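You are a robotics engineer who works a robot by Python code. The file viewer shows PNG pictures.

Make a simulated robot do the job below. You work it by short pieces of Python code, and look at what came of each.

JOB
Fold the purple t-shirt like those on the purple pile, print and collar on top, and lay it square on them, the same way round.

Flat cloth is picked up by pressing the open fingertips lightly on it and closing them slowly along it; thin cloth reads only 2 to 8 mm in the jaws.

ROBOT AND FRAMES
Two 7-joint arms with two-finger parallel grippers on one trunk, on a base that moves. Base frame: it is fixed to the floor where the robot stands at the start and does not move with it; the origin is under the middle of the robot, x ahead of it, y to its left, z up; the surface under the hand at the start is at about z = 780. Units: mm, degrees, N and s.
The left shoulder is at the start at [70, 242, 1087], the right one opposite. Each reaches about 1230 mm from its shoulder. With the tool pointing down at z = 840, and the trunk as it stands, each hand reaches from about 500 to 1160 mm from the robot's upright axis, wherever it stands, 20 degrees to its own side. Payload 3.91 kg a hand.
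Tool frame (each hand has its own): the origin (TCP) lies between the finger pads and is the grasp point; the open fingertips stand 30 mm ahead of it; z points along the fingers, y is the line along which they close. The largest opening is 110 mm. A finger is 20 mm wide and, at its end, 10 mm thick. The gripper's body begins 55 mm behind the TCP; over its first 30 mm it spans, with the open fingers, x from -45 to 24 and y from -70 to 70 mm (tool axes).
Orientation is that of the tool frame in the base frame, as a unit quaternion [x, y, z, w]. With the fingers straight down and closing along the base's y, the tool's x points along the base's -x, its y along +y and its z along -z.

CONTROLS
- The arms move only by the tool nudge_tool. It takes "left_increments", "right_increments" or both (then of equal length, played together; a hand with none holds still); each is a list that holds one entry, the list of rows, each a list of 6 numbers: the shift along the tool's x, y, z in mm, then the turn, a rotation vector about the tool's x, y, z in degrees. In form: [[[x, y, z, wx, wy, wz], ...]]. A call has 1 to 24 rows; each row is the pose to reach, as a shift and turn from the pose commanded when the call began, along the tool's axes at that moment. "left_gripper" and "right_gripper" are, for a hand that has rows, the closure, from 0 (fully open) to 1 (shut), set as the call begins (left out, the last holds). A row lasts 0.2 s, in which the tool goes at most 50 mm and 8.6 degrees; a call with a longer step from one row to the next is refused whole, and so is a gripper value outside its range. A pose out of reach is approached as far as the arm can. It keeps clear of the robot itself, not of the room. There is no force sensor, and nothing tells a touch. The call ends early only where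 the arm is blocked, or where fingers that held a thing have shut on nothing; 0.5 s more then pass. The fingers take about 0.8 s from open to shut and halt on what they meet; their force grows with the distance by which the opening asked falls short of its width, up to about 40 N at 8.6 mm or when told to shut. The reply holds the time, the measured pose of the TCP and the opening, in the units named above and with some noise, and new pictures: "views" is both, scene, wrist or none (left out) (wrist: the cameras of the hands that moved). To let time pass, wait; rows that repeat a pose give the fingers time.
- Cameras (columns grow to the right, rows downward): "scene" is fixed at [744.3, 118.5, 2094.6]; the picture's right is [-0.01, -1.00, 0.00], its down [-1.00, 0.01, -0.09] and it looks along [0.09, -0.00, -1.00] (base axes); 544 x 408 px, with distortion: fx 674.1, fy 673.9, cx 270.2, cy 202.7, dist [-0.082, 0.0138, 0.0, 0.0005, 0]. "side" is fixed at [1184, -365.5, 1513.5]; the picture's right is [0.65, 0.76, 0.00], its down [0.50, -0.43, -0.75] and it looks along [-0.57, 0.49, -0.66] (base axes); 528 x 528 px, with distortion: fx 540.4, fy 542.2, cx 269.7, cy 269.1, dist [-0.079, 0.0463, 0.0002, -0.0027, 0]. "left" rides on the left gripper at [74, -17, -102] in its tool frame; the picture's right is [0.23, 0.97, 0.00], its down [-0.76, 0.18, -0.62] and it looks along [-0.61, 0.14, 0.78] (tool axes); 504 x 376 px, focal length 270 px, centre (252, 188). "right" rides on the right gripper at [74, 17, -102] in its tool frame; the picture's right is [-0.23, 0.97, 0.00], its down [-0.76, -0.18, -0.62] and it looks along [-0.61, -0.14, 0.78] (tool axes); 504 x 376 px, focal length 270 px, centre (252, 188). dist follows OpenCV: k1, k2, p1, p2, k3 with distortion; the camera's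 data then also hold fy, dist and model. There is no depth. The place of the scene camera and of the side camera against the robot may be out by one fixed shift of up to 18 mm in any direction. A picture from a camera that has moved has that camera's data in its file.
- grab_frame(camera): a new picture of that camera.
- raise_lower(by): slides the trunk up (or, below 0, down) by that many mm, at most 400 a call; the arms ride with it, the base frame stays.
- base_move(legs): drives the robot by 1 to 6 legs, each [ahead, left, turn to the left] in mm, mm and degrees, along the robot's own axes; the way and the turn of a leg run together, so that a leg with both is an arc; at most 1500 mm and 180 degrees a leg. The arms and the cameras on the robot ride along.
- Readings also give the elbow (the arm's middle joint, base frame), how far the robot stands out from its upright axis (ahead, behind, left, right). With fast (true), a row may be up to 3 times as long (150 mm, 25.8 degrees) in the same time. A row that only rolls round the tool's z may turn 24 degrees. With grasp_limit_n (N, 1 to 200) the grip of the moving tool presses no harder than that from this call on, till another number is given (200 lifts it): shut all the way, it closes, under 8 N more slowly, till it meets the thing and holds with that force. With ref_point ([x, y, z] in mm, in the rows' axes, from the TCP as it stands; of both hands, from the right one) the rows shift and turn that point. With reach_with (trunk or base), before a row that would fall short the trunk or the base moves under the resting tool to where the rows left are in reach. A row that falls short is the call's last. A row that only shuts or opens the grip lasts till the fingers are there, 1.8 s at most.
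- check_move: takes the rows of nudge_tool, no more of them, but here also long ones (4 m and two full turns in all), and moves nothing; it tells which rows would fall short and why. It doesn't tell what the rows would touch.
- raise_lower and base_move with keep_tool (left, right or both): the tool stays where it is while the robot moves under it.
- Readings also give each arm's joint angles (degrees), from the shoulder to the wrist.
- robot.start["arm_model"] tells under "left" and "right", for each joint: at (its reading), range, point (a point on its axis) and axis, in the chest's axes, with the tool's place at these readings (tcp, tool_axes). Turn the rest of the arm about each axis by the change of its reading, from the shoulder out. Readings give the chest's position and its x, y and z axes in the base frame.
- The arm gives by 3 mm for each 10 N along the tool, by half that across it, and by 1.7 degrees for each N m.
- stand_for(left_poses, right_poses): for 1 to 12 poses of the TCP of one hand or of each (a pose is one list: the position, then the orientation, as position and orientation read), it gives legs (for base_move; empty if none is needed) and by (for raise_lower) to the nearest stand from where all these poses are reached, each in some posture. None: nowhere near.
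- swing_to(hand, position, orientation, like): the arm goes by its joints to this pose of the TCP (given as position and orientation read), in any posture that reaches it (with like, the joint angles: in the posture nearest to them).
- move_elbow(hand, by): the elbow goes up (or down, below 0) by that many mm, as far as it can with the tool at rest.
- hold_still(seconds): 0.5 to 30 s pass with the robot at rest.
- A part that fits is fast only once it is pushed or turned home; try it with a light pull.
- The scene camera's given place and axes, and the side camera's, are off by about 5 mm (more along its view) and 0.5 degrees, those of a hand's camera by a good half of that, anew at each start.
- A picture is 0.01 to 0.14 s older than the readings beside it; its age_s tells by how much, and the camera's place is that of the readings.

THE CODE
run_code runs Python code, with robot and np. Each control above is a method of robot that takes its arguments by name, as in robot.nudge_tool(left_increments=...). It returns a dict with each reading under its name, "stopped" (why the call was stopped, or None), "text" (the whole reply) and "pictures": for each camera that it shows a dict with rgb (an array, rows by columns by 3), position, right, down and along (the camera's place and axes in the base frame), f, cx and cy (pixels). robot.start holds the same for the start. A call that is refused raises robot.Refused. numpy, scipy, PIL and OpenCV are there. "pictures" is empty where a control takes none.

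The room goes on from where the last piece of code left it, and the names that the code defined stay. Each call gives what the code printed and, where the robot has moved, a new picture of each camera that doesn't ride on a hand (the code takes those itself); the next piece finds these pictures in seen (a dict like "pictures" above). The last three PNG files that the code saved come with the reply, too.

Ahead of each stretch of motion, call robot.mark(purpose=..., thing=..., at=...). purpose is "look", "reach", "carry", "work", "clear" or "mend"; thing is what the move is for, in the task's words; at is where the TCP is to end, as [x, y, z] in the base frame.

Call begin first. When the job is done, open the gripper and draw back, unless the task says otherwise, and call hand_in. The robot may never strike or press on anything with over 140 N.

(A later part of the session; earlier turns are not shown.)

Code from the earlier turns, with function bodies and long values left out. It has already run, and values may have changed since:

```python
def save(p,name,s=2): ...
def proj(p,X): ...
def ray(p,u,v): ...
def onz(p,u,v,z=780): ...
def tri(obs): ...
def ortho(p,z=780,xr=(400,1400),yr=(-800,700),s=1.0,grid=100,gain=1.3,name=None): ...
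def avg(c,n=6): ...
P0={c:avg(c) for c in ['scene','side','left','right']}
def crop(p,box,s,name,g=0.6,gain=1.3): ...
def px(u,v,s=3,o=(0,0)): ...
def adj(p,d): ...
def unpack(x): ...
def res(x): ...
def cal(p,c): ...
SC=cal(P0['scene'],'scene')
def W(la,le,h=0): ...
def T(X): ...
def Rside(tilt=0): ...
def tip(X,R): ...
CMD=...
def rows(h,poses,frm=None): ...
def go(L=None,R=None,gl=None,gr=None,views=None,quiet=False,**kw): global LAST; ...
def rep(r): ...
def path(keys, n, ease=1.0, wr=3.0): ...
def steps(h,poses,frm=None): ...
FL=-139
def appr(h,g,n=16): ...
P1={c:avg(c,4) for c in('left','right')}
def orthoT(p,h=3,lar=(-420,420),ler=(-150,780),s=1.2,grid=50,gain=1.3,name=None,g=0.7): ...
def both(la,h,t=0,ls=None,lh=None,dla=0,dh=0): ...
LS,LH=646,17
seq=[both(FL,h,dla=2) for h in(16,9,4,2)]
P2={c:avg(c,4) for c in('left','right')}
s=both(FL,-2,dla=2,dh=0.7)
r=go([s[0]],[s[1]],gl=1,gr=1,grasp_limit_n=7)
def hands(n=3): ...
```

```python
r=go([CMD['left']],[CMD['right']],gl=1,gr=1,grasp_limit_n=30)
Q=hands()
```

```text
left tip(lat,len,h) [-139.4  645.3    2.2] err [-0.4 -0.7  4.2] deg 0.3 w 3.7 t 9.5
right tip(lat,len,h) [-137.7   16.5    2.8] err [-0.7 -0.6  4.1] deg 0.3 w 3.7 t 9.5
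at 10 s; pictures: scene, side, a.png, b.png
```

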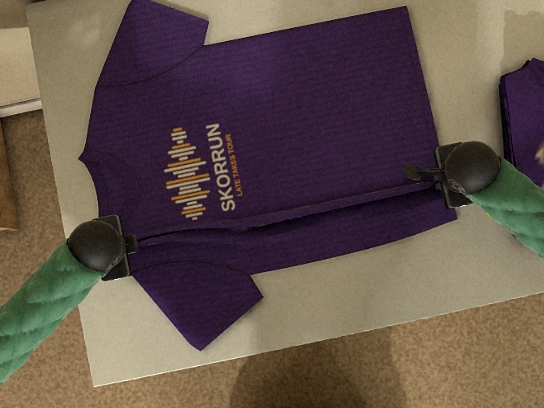

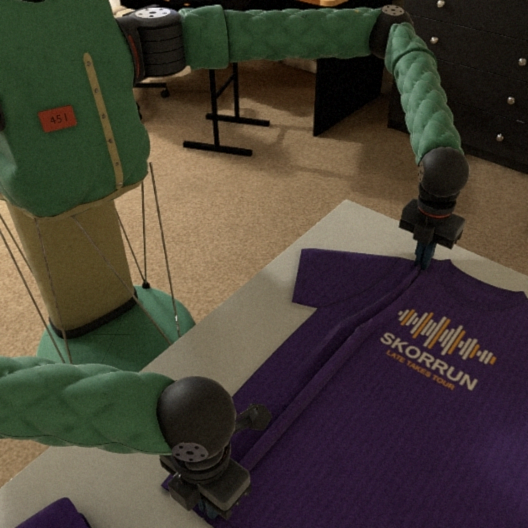

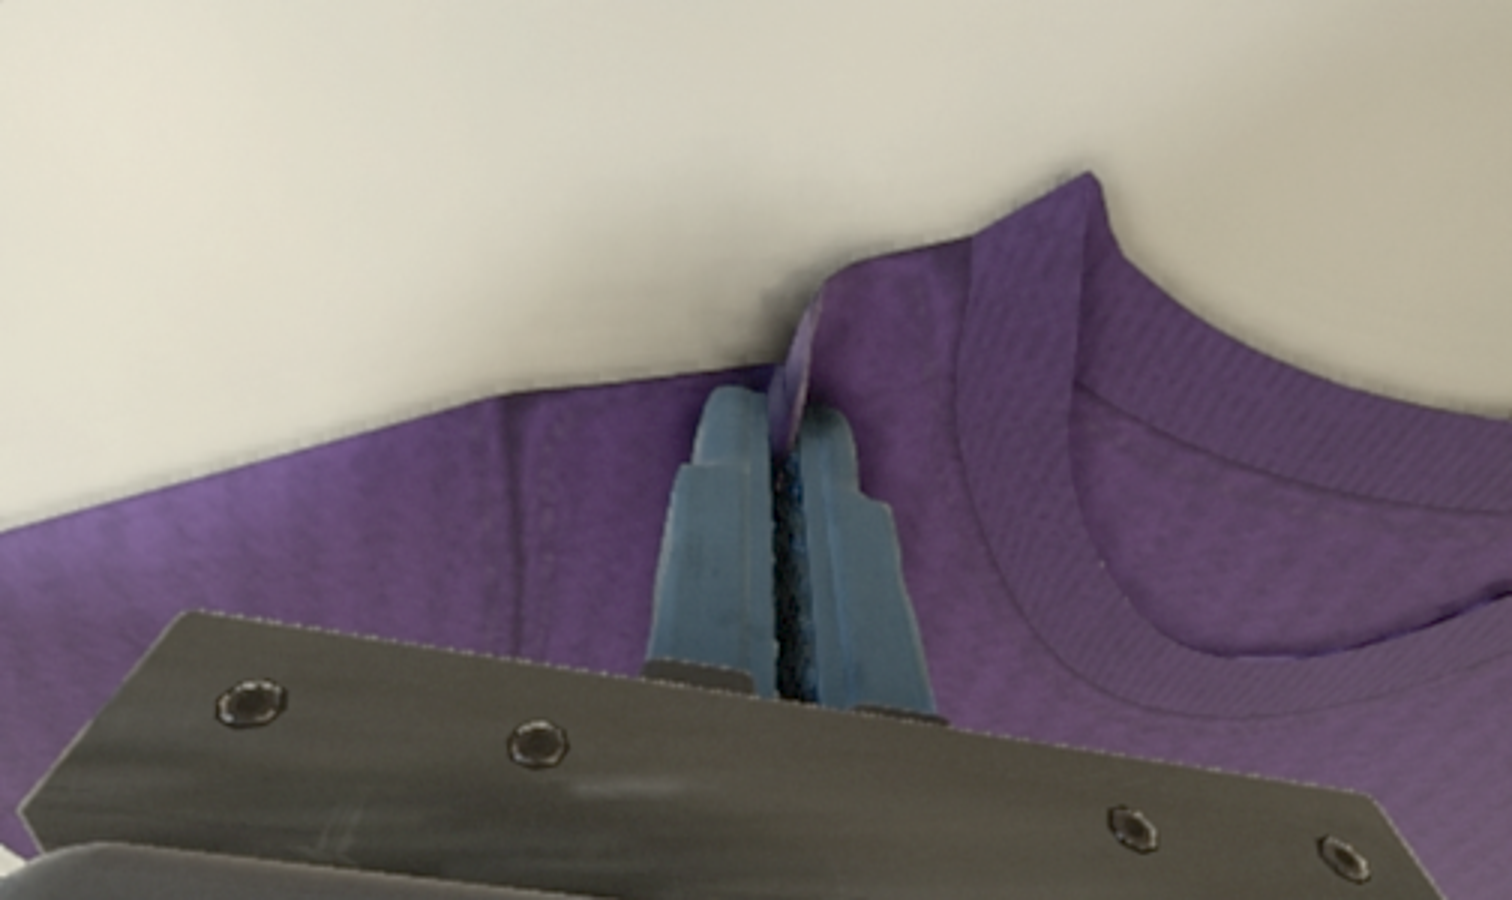

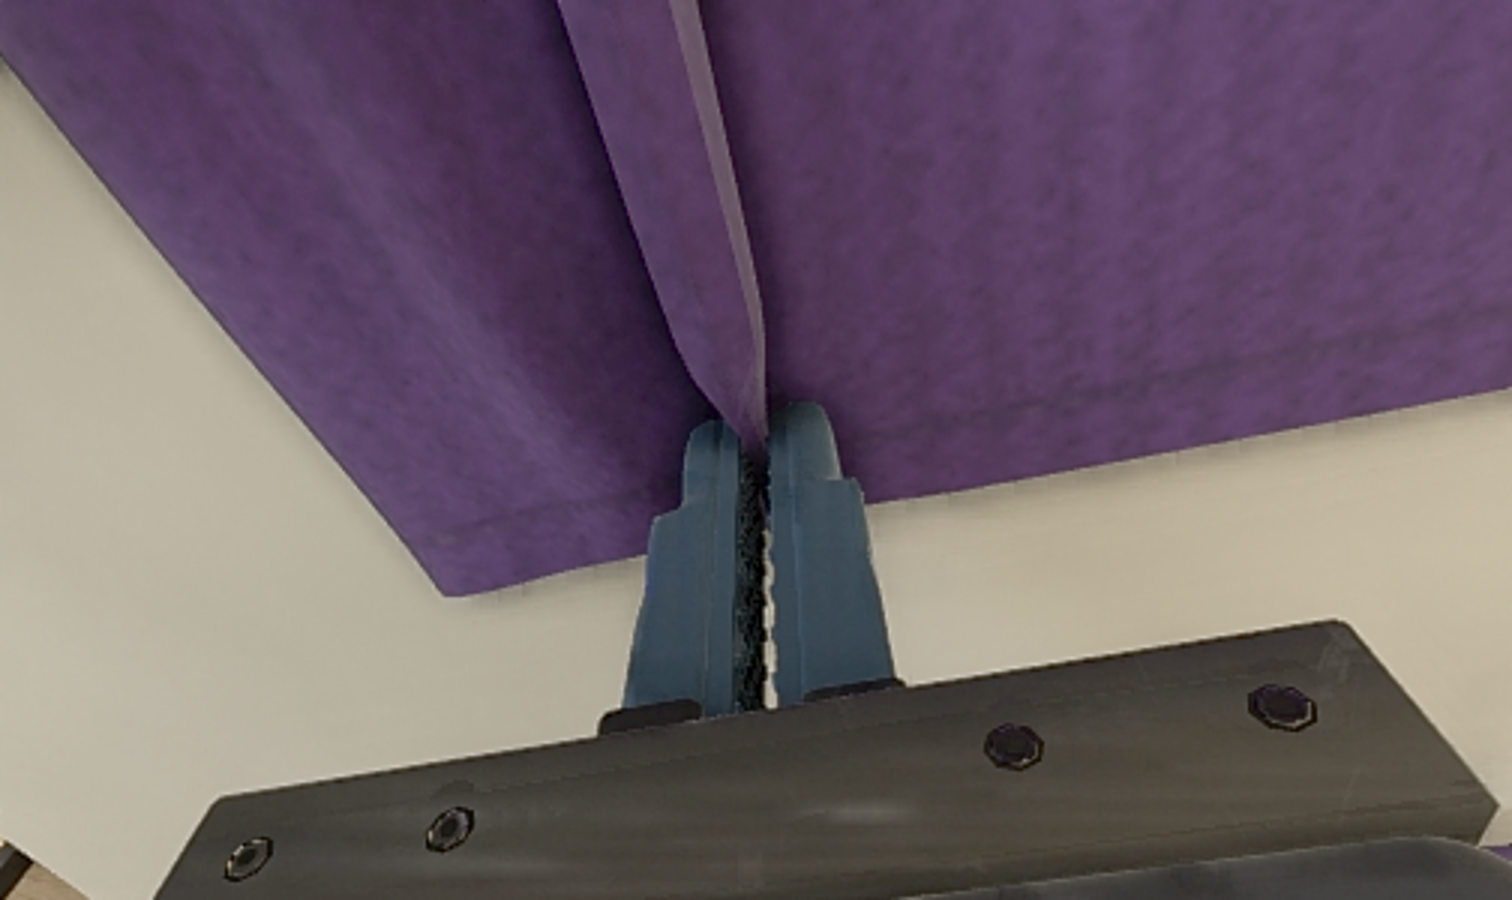

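```python
keys=[both(-128,40,0,LS+1,LH-1,dla=2),both(-70,150,0,LS+3,LH-3,dla=1),both(10,262,0,LS+3,LH-3)]
L=path([CMD['left']]+[k[0] for k in keys],16);R=path([CMD['right']]+[k[1] for k in keys],16)
print(steps('left',L),steps('right',R))
robot.mark(purpose='work',thing='fold the near side of the purple t-shirt under: lift the fold line',at=L[-1][0].round().tolist())
r=go(L,R)
Q=hands(); Q_lift1=Q
S1=avg('side',3);crop(S1,(0,0,528,528),2,'c.png')
```

```text
(np.float64(28.7), np.float64(0.0)) (np.float64(28.5), np.float64(0.0))
left tip(lat,len,h) [  9.1 648.9 264.1] err [-0.9 -0.3  2.1] deg 0.1 w 3.4 t 13.3
right tip(lat,len,h) [  9.5  13.3 263.6] err [-0.4 -0.9  1.6] deg 0.2 w 3.7 t 13.3
at 14 s; pictures: scene, side, a.png, b.png, c.png
```

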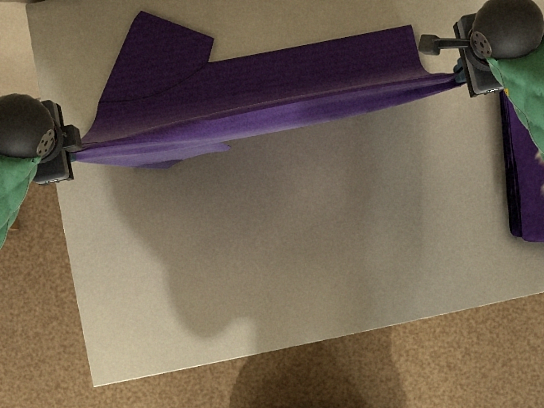

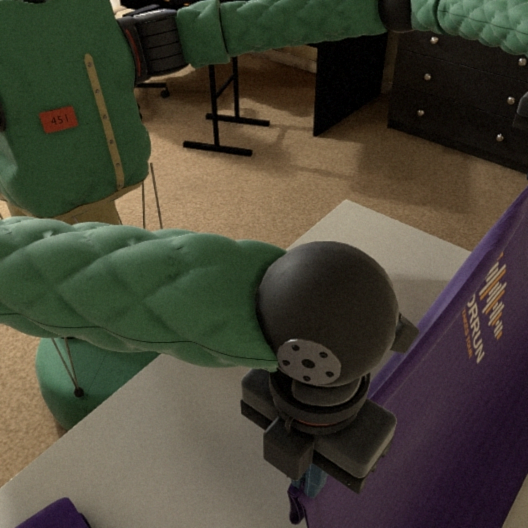

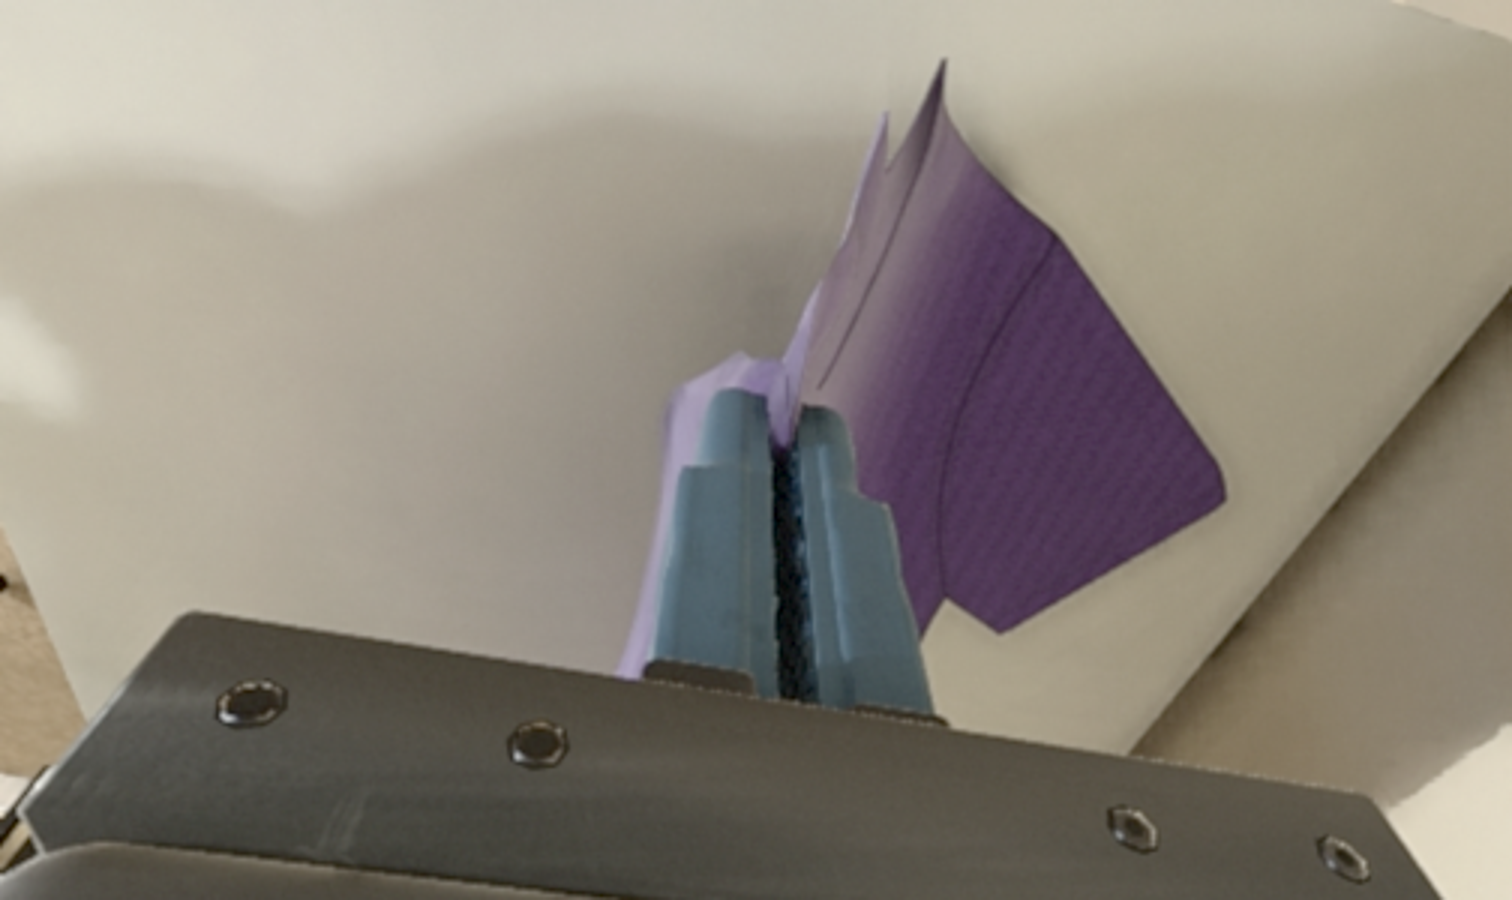

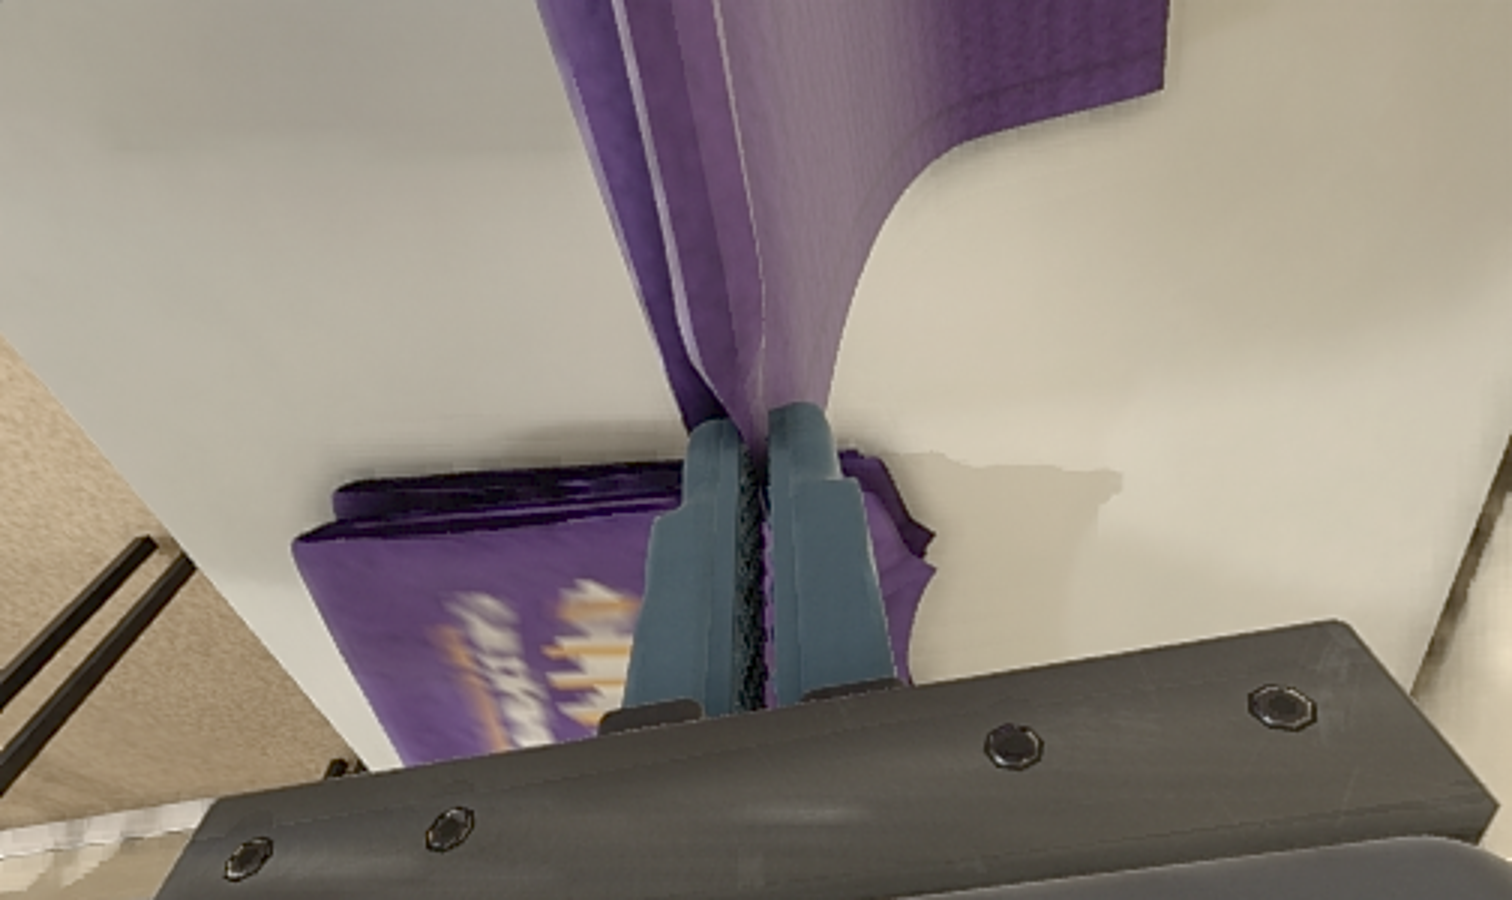

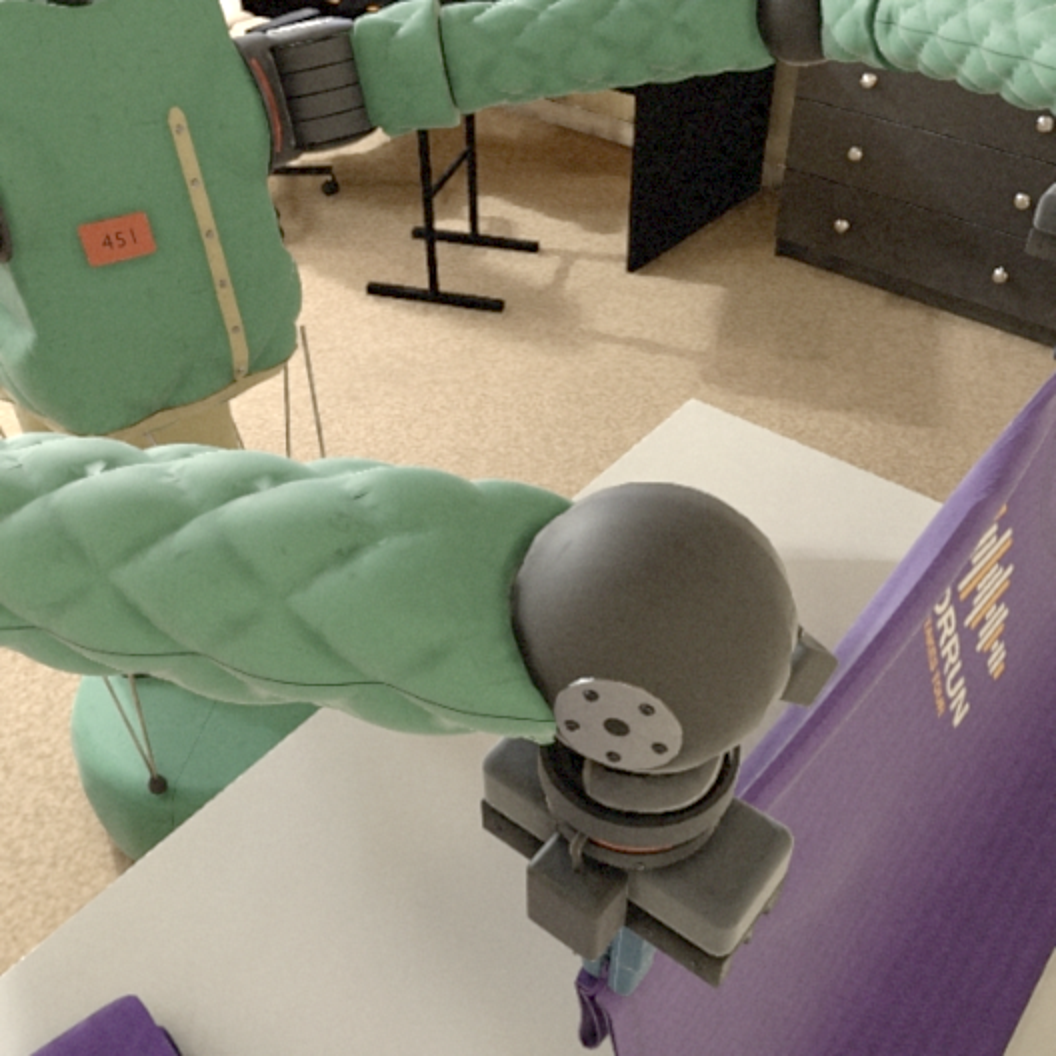

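```python
S1=avg('side',8);crop(S1,(250,440,370,528),10,'a.png',g=0.6,gain=1.6)
crop(S1,(360,170,528,420),5,'b.png',g=0.6,gain=1.6)
C1=avg('scene',8);crop(C1,(50,0,500,200),3,'c.png',g=0.6,gain=1.4)
SD=cal(S1,'side');SC1=cal(C1,'scene')
print(tri([(SC1,*px(0,0))]*0+[(Q_lift1['right'],*px(936,568)),(SC,*px(447,288,5,(444,0)))]))
print(tri([(Q_lift1['right'],*px(293,545)),(P0['right'],*px(770,160,4,(0,60))),(cal(P0['side'],'side'),*px(405,420,6,(0,428)))]))
print(tri([(Q_lift1['right'],*px(578,582)),(P0['right'],*px(838,562,4,(0,60))),(SC,*px(455,785,5,(444,0)))]))
```

```text
(array([1117.8368612 , -404.06712791,  825.67316613]), [array([0.8, 0.2]), array([-0.1,  0.7])])
(array([ 772.55160544, -362.28886987,  835.92963457]), [array([-2.2, -1.9]), array([-2.6,  2. ]), array([0.7, 1. ])])
(array([ 921.26932664, -389.20183473,  843.32244118]), [array([-0.7, -0.9]), array([-1.1,  0.6]), array([-0.2, -0.4])])
at 14 s; pictures: a.png, b.png, c.png
```

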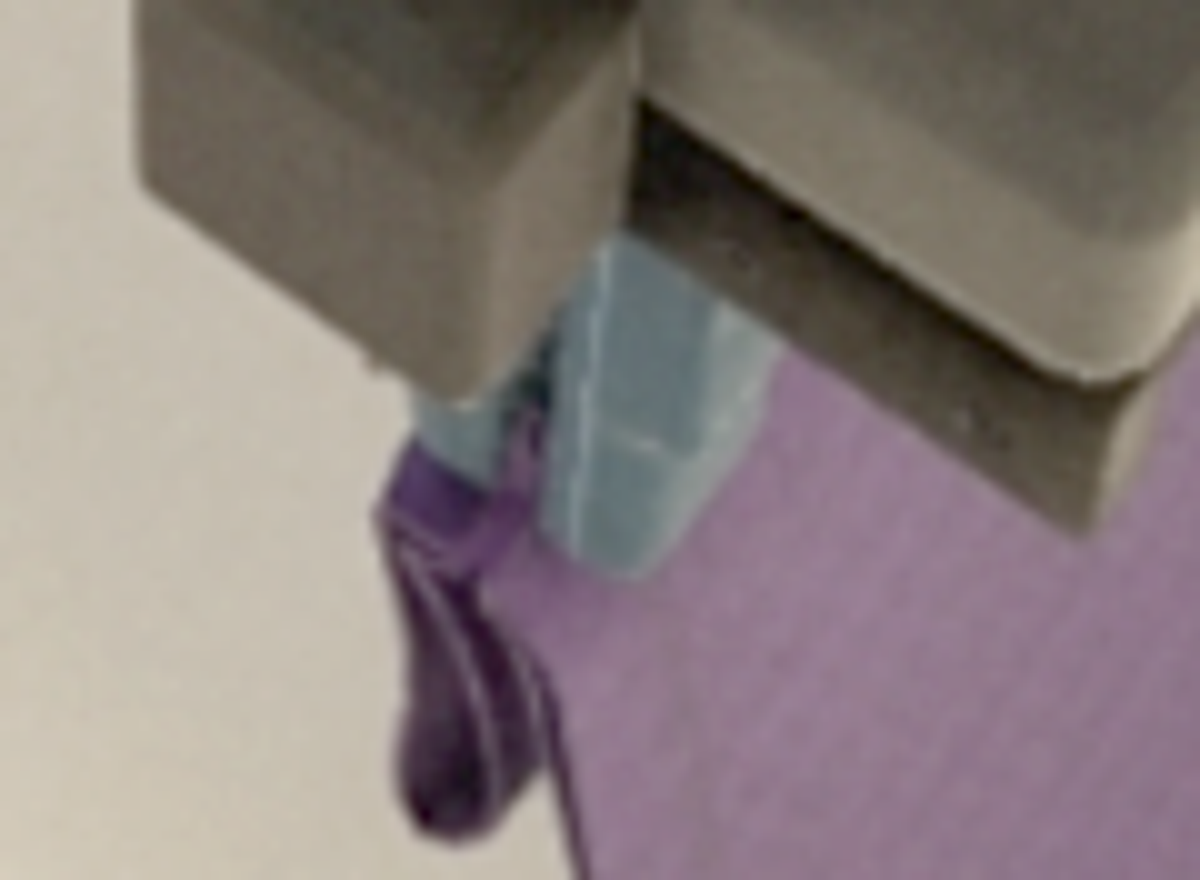

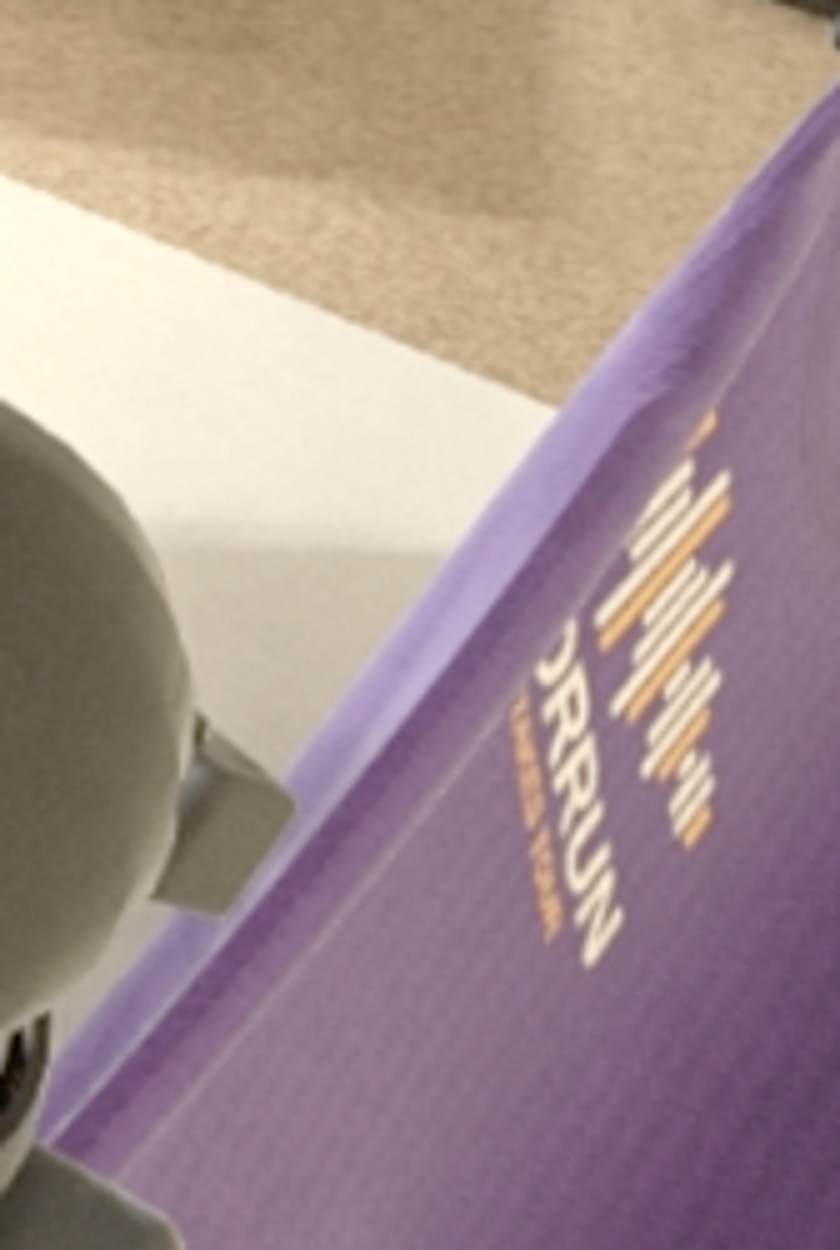

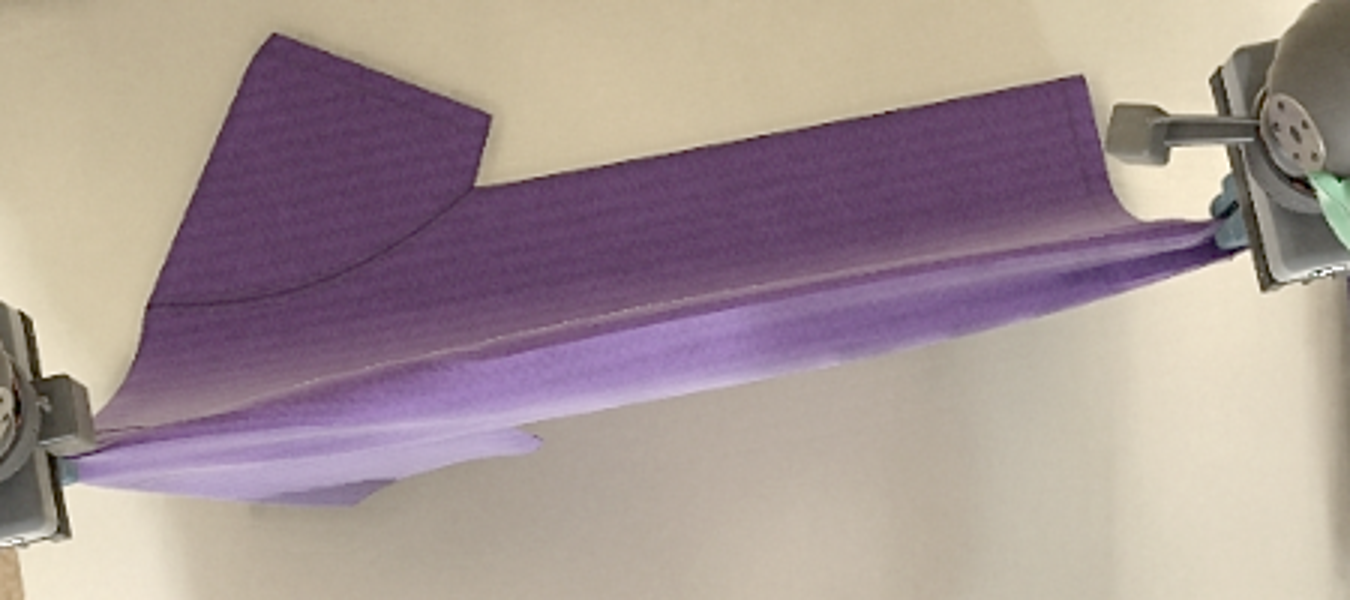

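```python
keys=[both(-60,210,10,LS+3,LH-3),both(-160,118,27,LS+3,LH-3),both(-245,42,41,LS+3,LH-3),both(-285,19,45,LS+2,LH-2)]
L=path([CMD['left']]+[k[0] for k in keys],22,ease=0.8);R=path([CMD['right']]+[k[1] for k in keys],22,ease=0.8)
print(steps('left',L),steps('right',R))
c=robot.check_move(left_increments=[rows('left',L)],right_increments=[rows('right',R)]);print(c['text'])
if 'every row is in reach' in c['text']:
    robot.mark(purpose='work',thing='fold the near side of the purple t-shirt under: lay it down',at=L[-1][0].round().tolist())
    r=go(L,R)
    Q=hands()
    orthoT(cal(avg('scene',4),'scene'),name='c.png')
```

```text
(np.float64(25.8), np.float64(3.0)) (np.float64(25.8), np.float64(3.0))
every row is in reach
left tip(lat,len,h) [-285.5  647.2   20.9] err [-0.4 -1.   1.9] deg 0.3 w 3.4 t 19.1
right tip(lat,len,h) [-286.6   14.7   20.4] err [-1.6 -0.6  1.4] deg 0.3 w 3.7 t 19.1
at 19 s; pictures: scene, side, a.png, b.png, c.png
```

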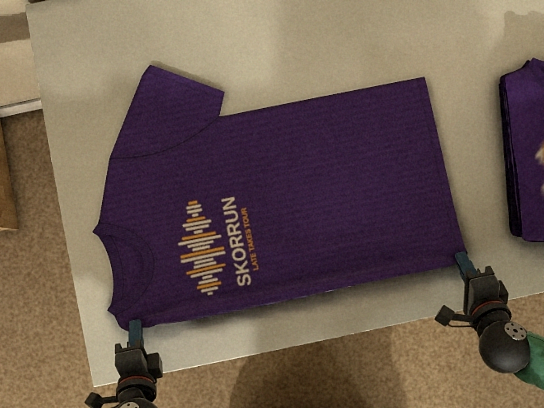

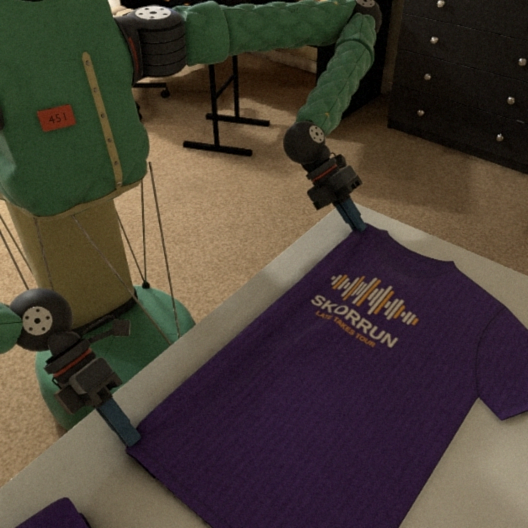

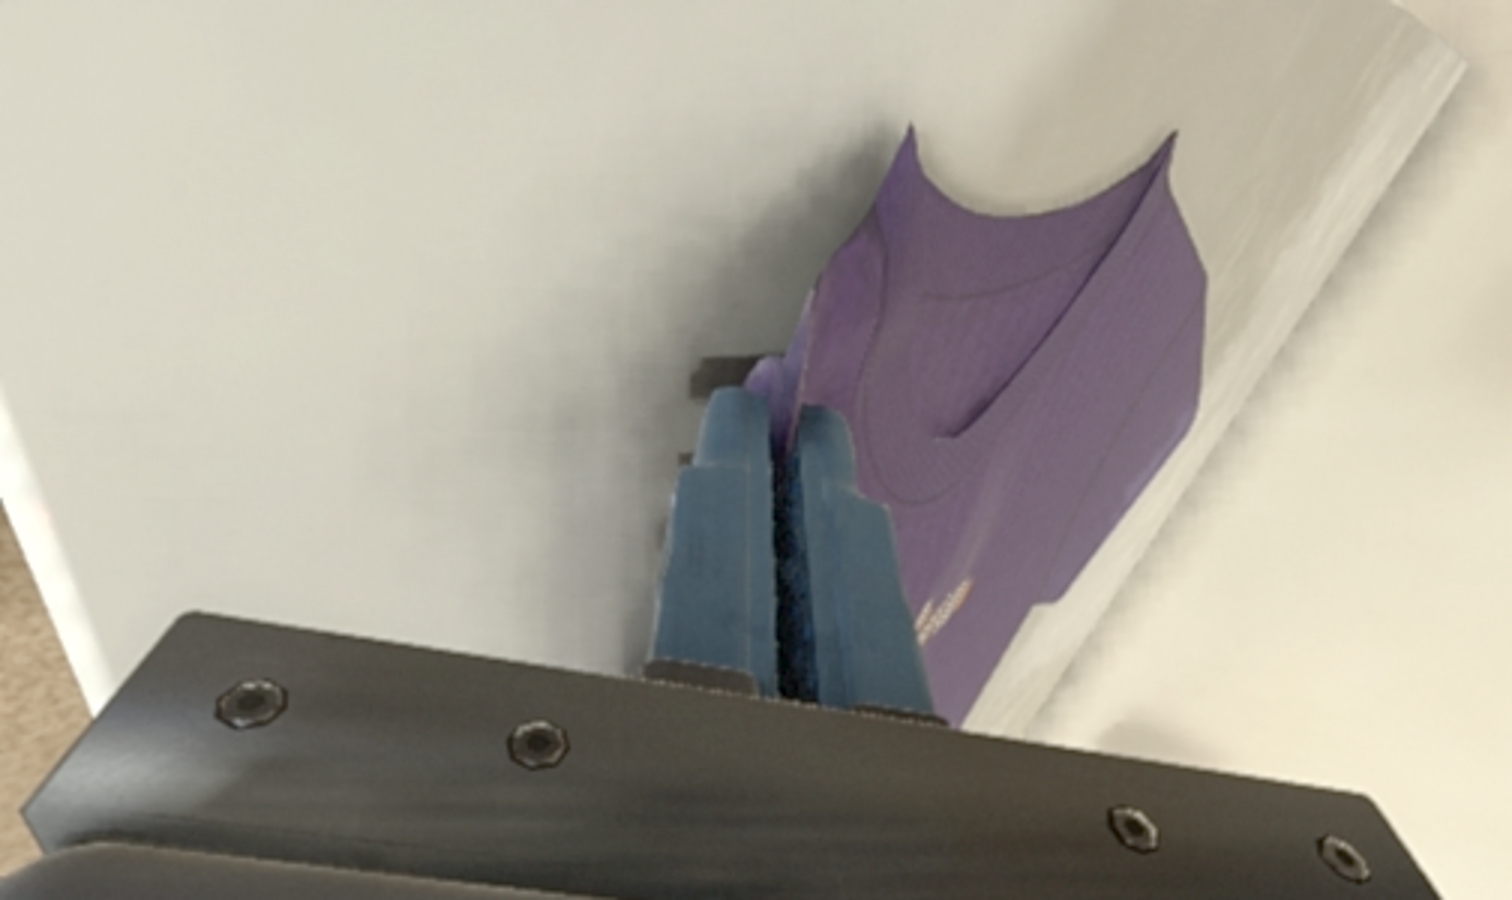

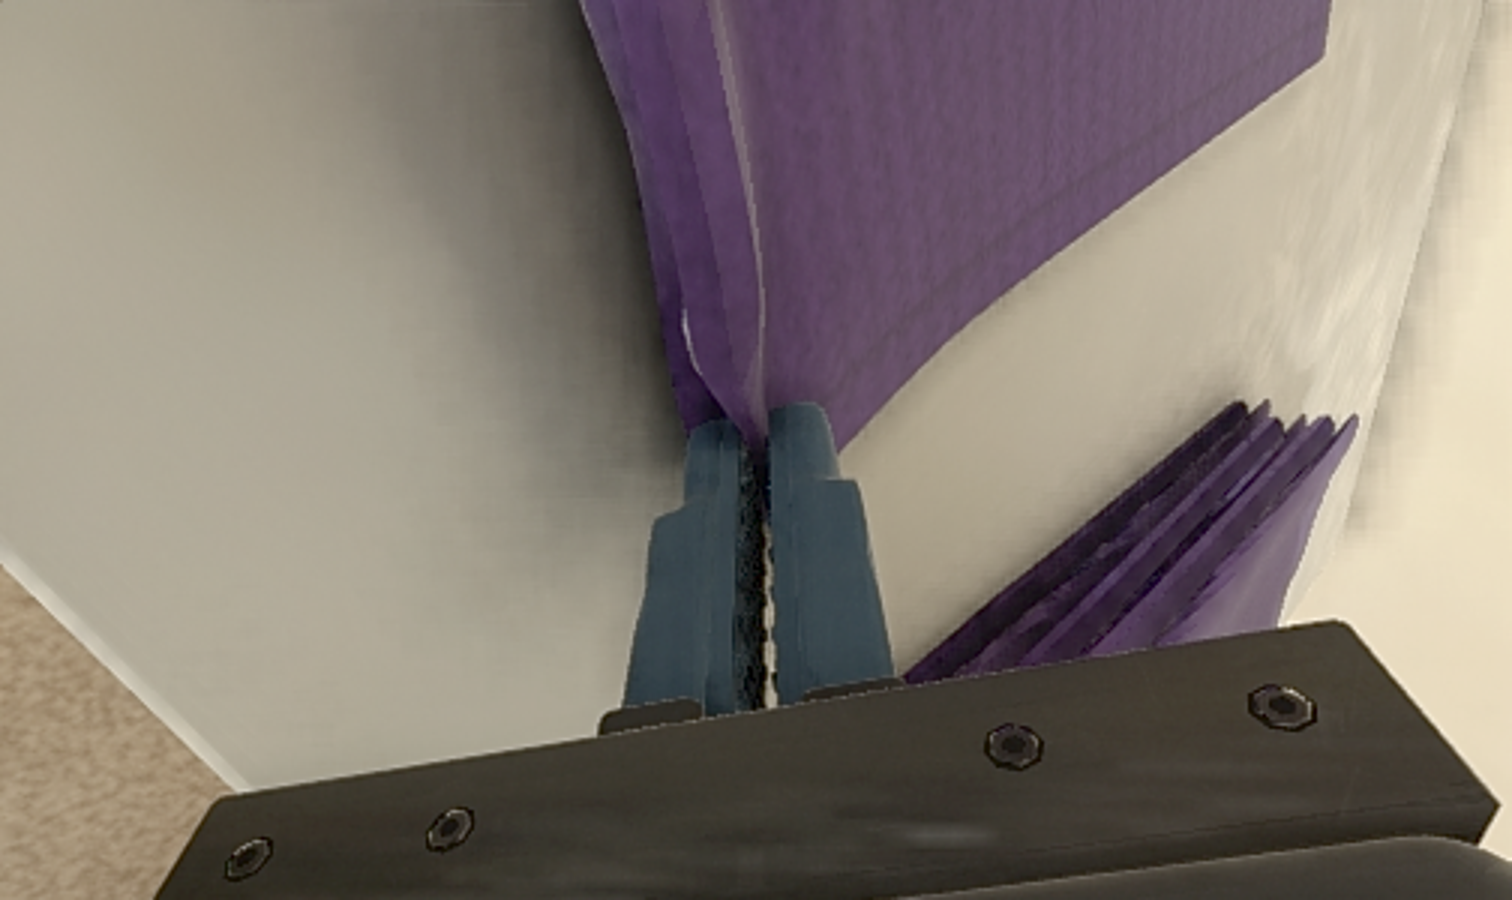

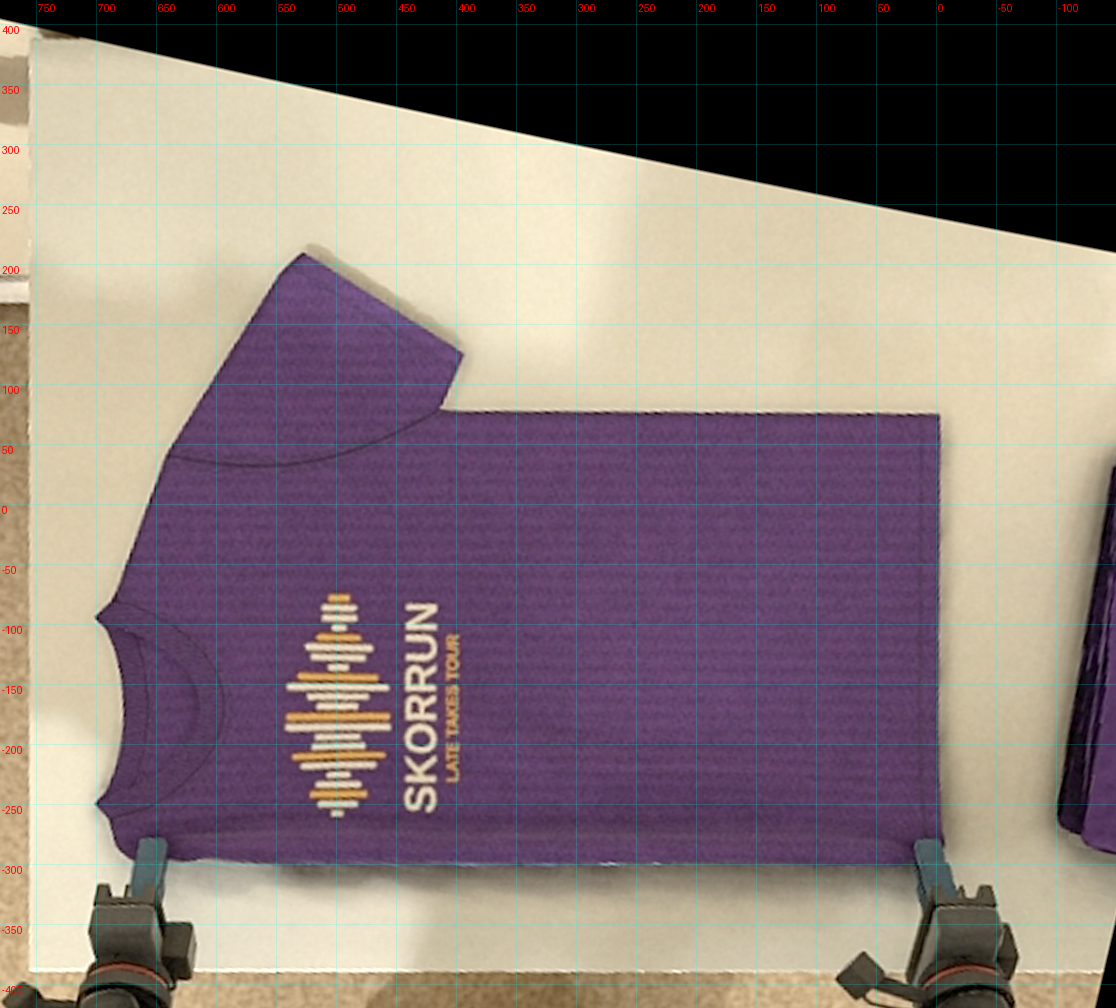

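```python
keys=[both(-305,28,45,LS+2,LH-2),both(-325,52,38,LS+2,LH-2),both(-315,95,22,LS,LH)]
robot.mark(purpose='clear',thing='let go of the near fold of the purple t-shirt',at=keys[-1][0][0].round().tolist())
r=go([CMD['left']],[CMD['right']],gl=0.76,gr=0.76,grasp_limit_n=200)
L=path([CMD['left']]+[k[0] for k in keys],8);R=path([CMD['right']]+[k[1] for k in keys],8)
print(steps('left',L),steps('right',R))
r=go(L,R)
Q=hands()
orthoT(cal(avg('scene',4),'scene'),name='c.png')
```

```text
left tip(lat,len,h) [-285.9  647.1   20.3] err [-0.7 -1.1  1.3] deg 0.2 w 26.5 t 20.5
right tip(lat,len,h) [-285.9   14.    20.2] err [-0.7 -1.2  1.2] deg 0.3 w 26.9 t 20.5
(np.float64(19.6), np.float64(5.9)) (np.float64(19.6), np.float64(5.9))
left tip(lat,len,h) [-318.4  647.7   43.8] err [-11.8  -0.6 -56.2] deg 18.5 w 26.5 t 21.9
right tip(lat,len,h) [-327.    14.2   51.7] err [-18.5  -6.5 -47.6] deg 16.3 w 26.9 t 21.9
at 22 s; pictures: scene, side, a.png, b.png, c.png
```

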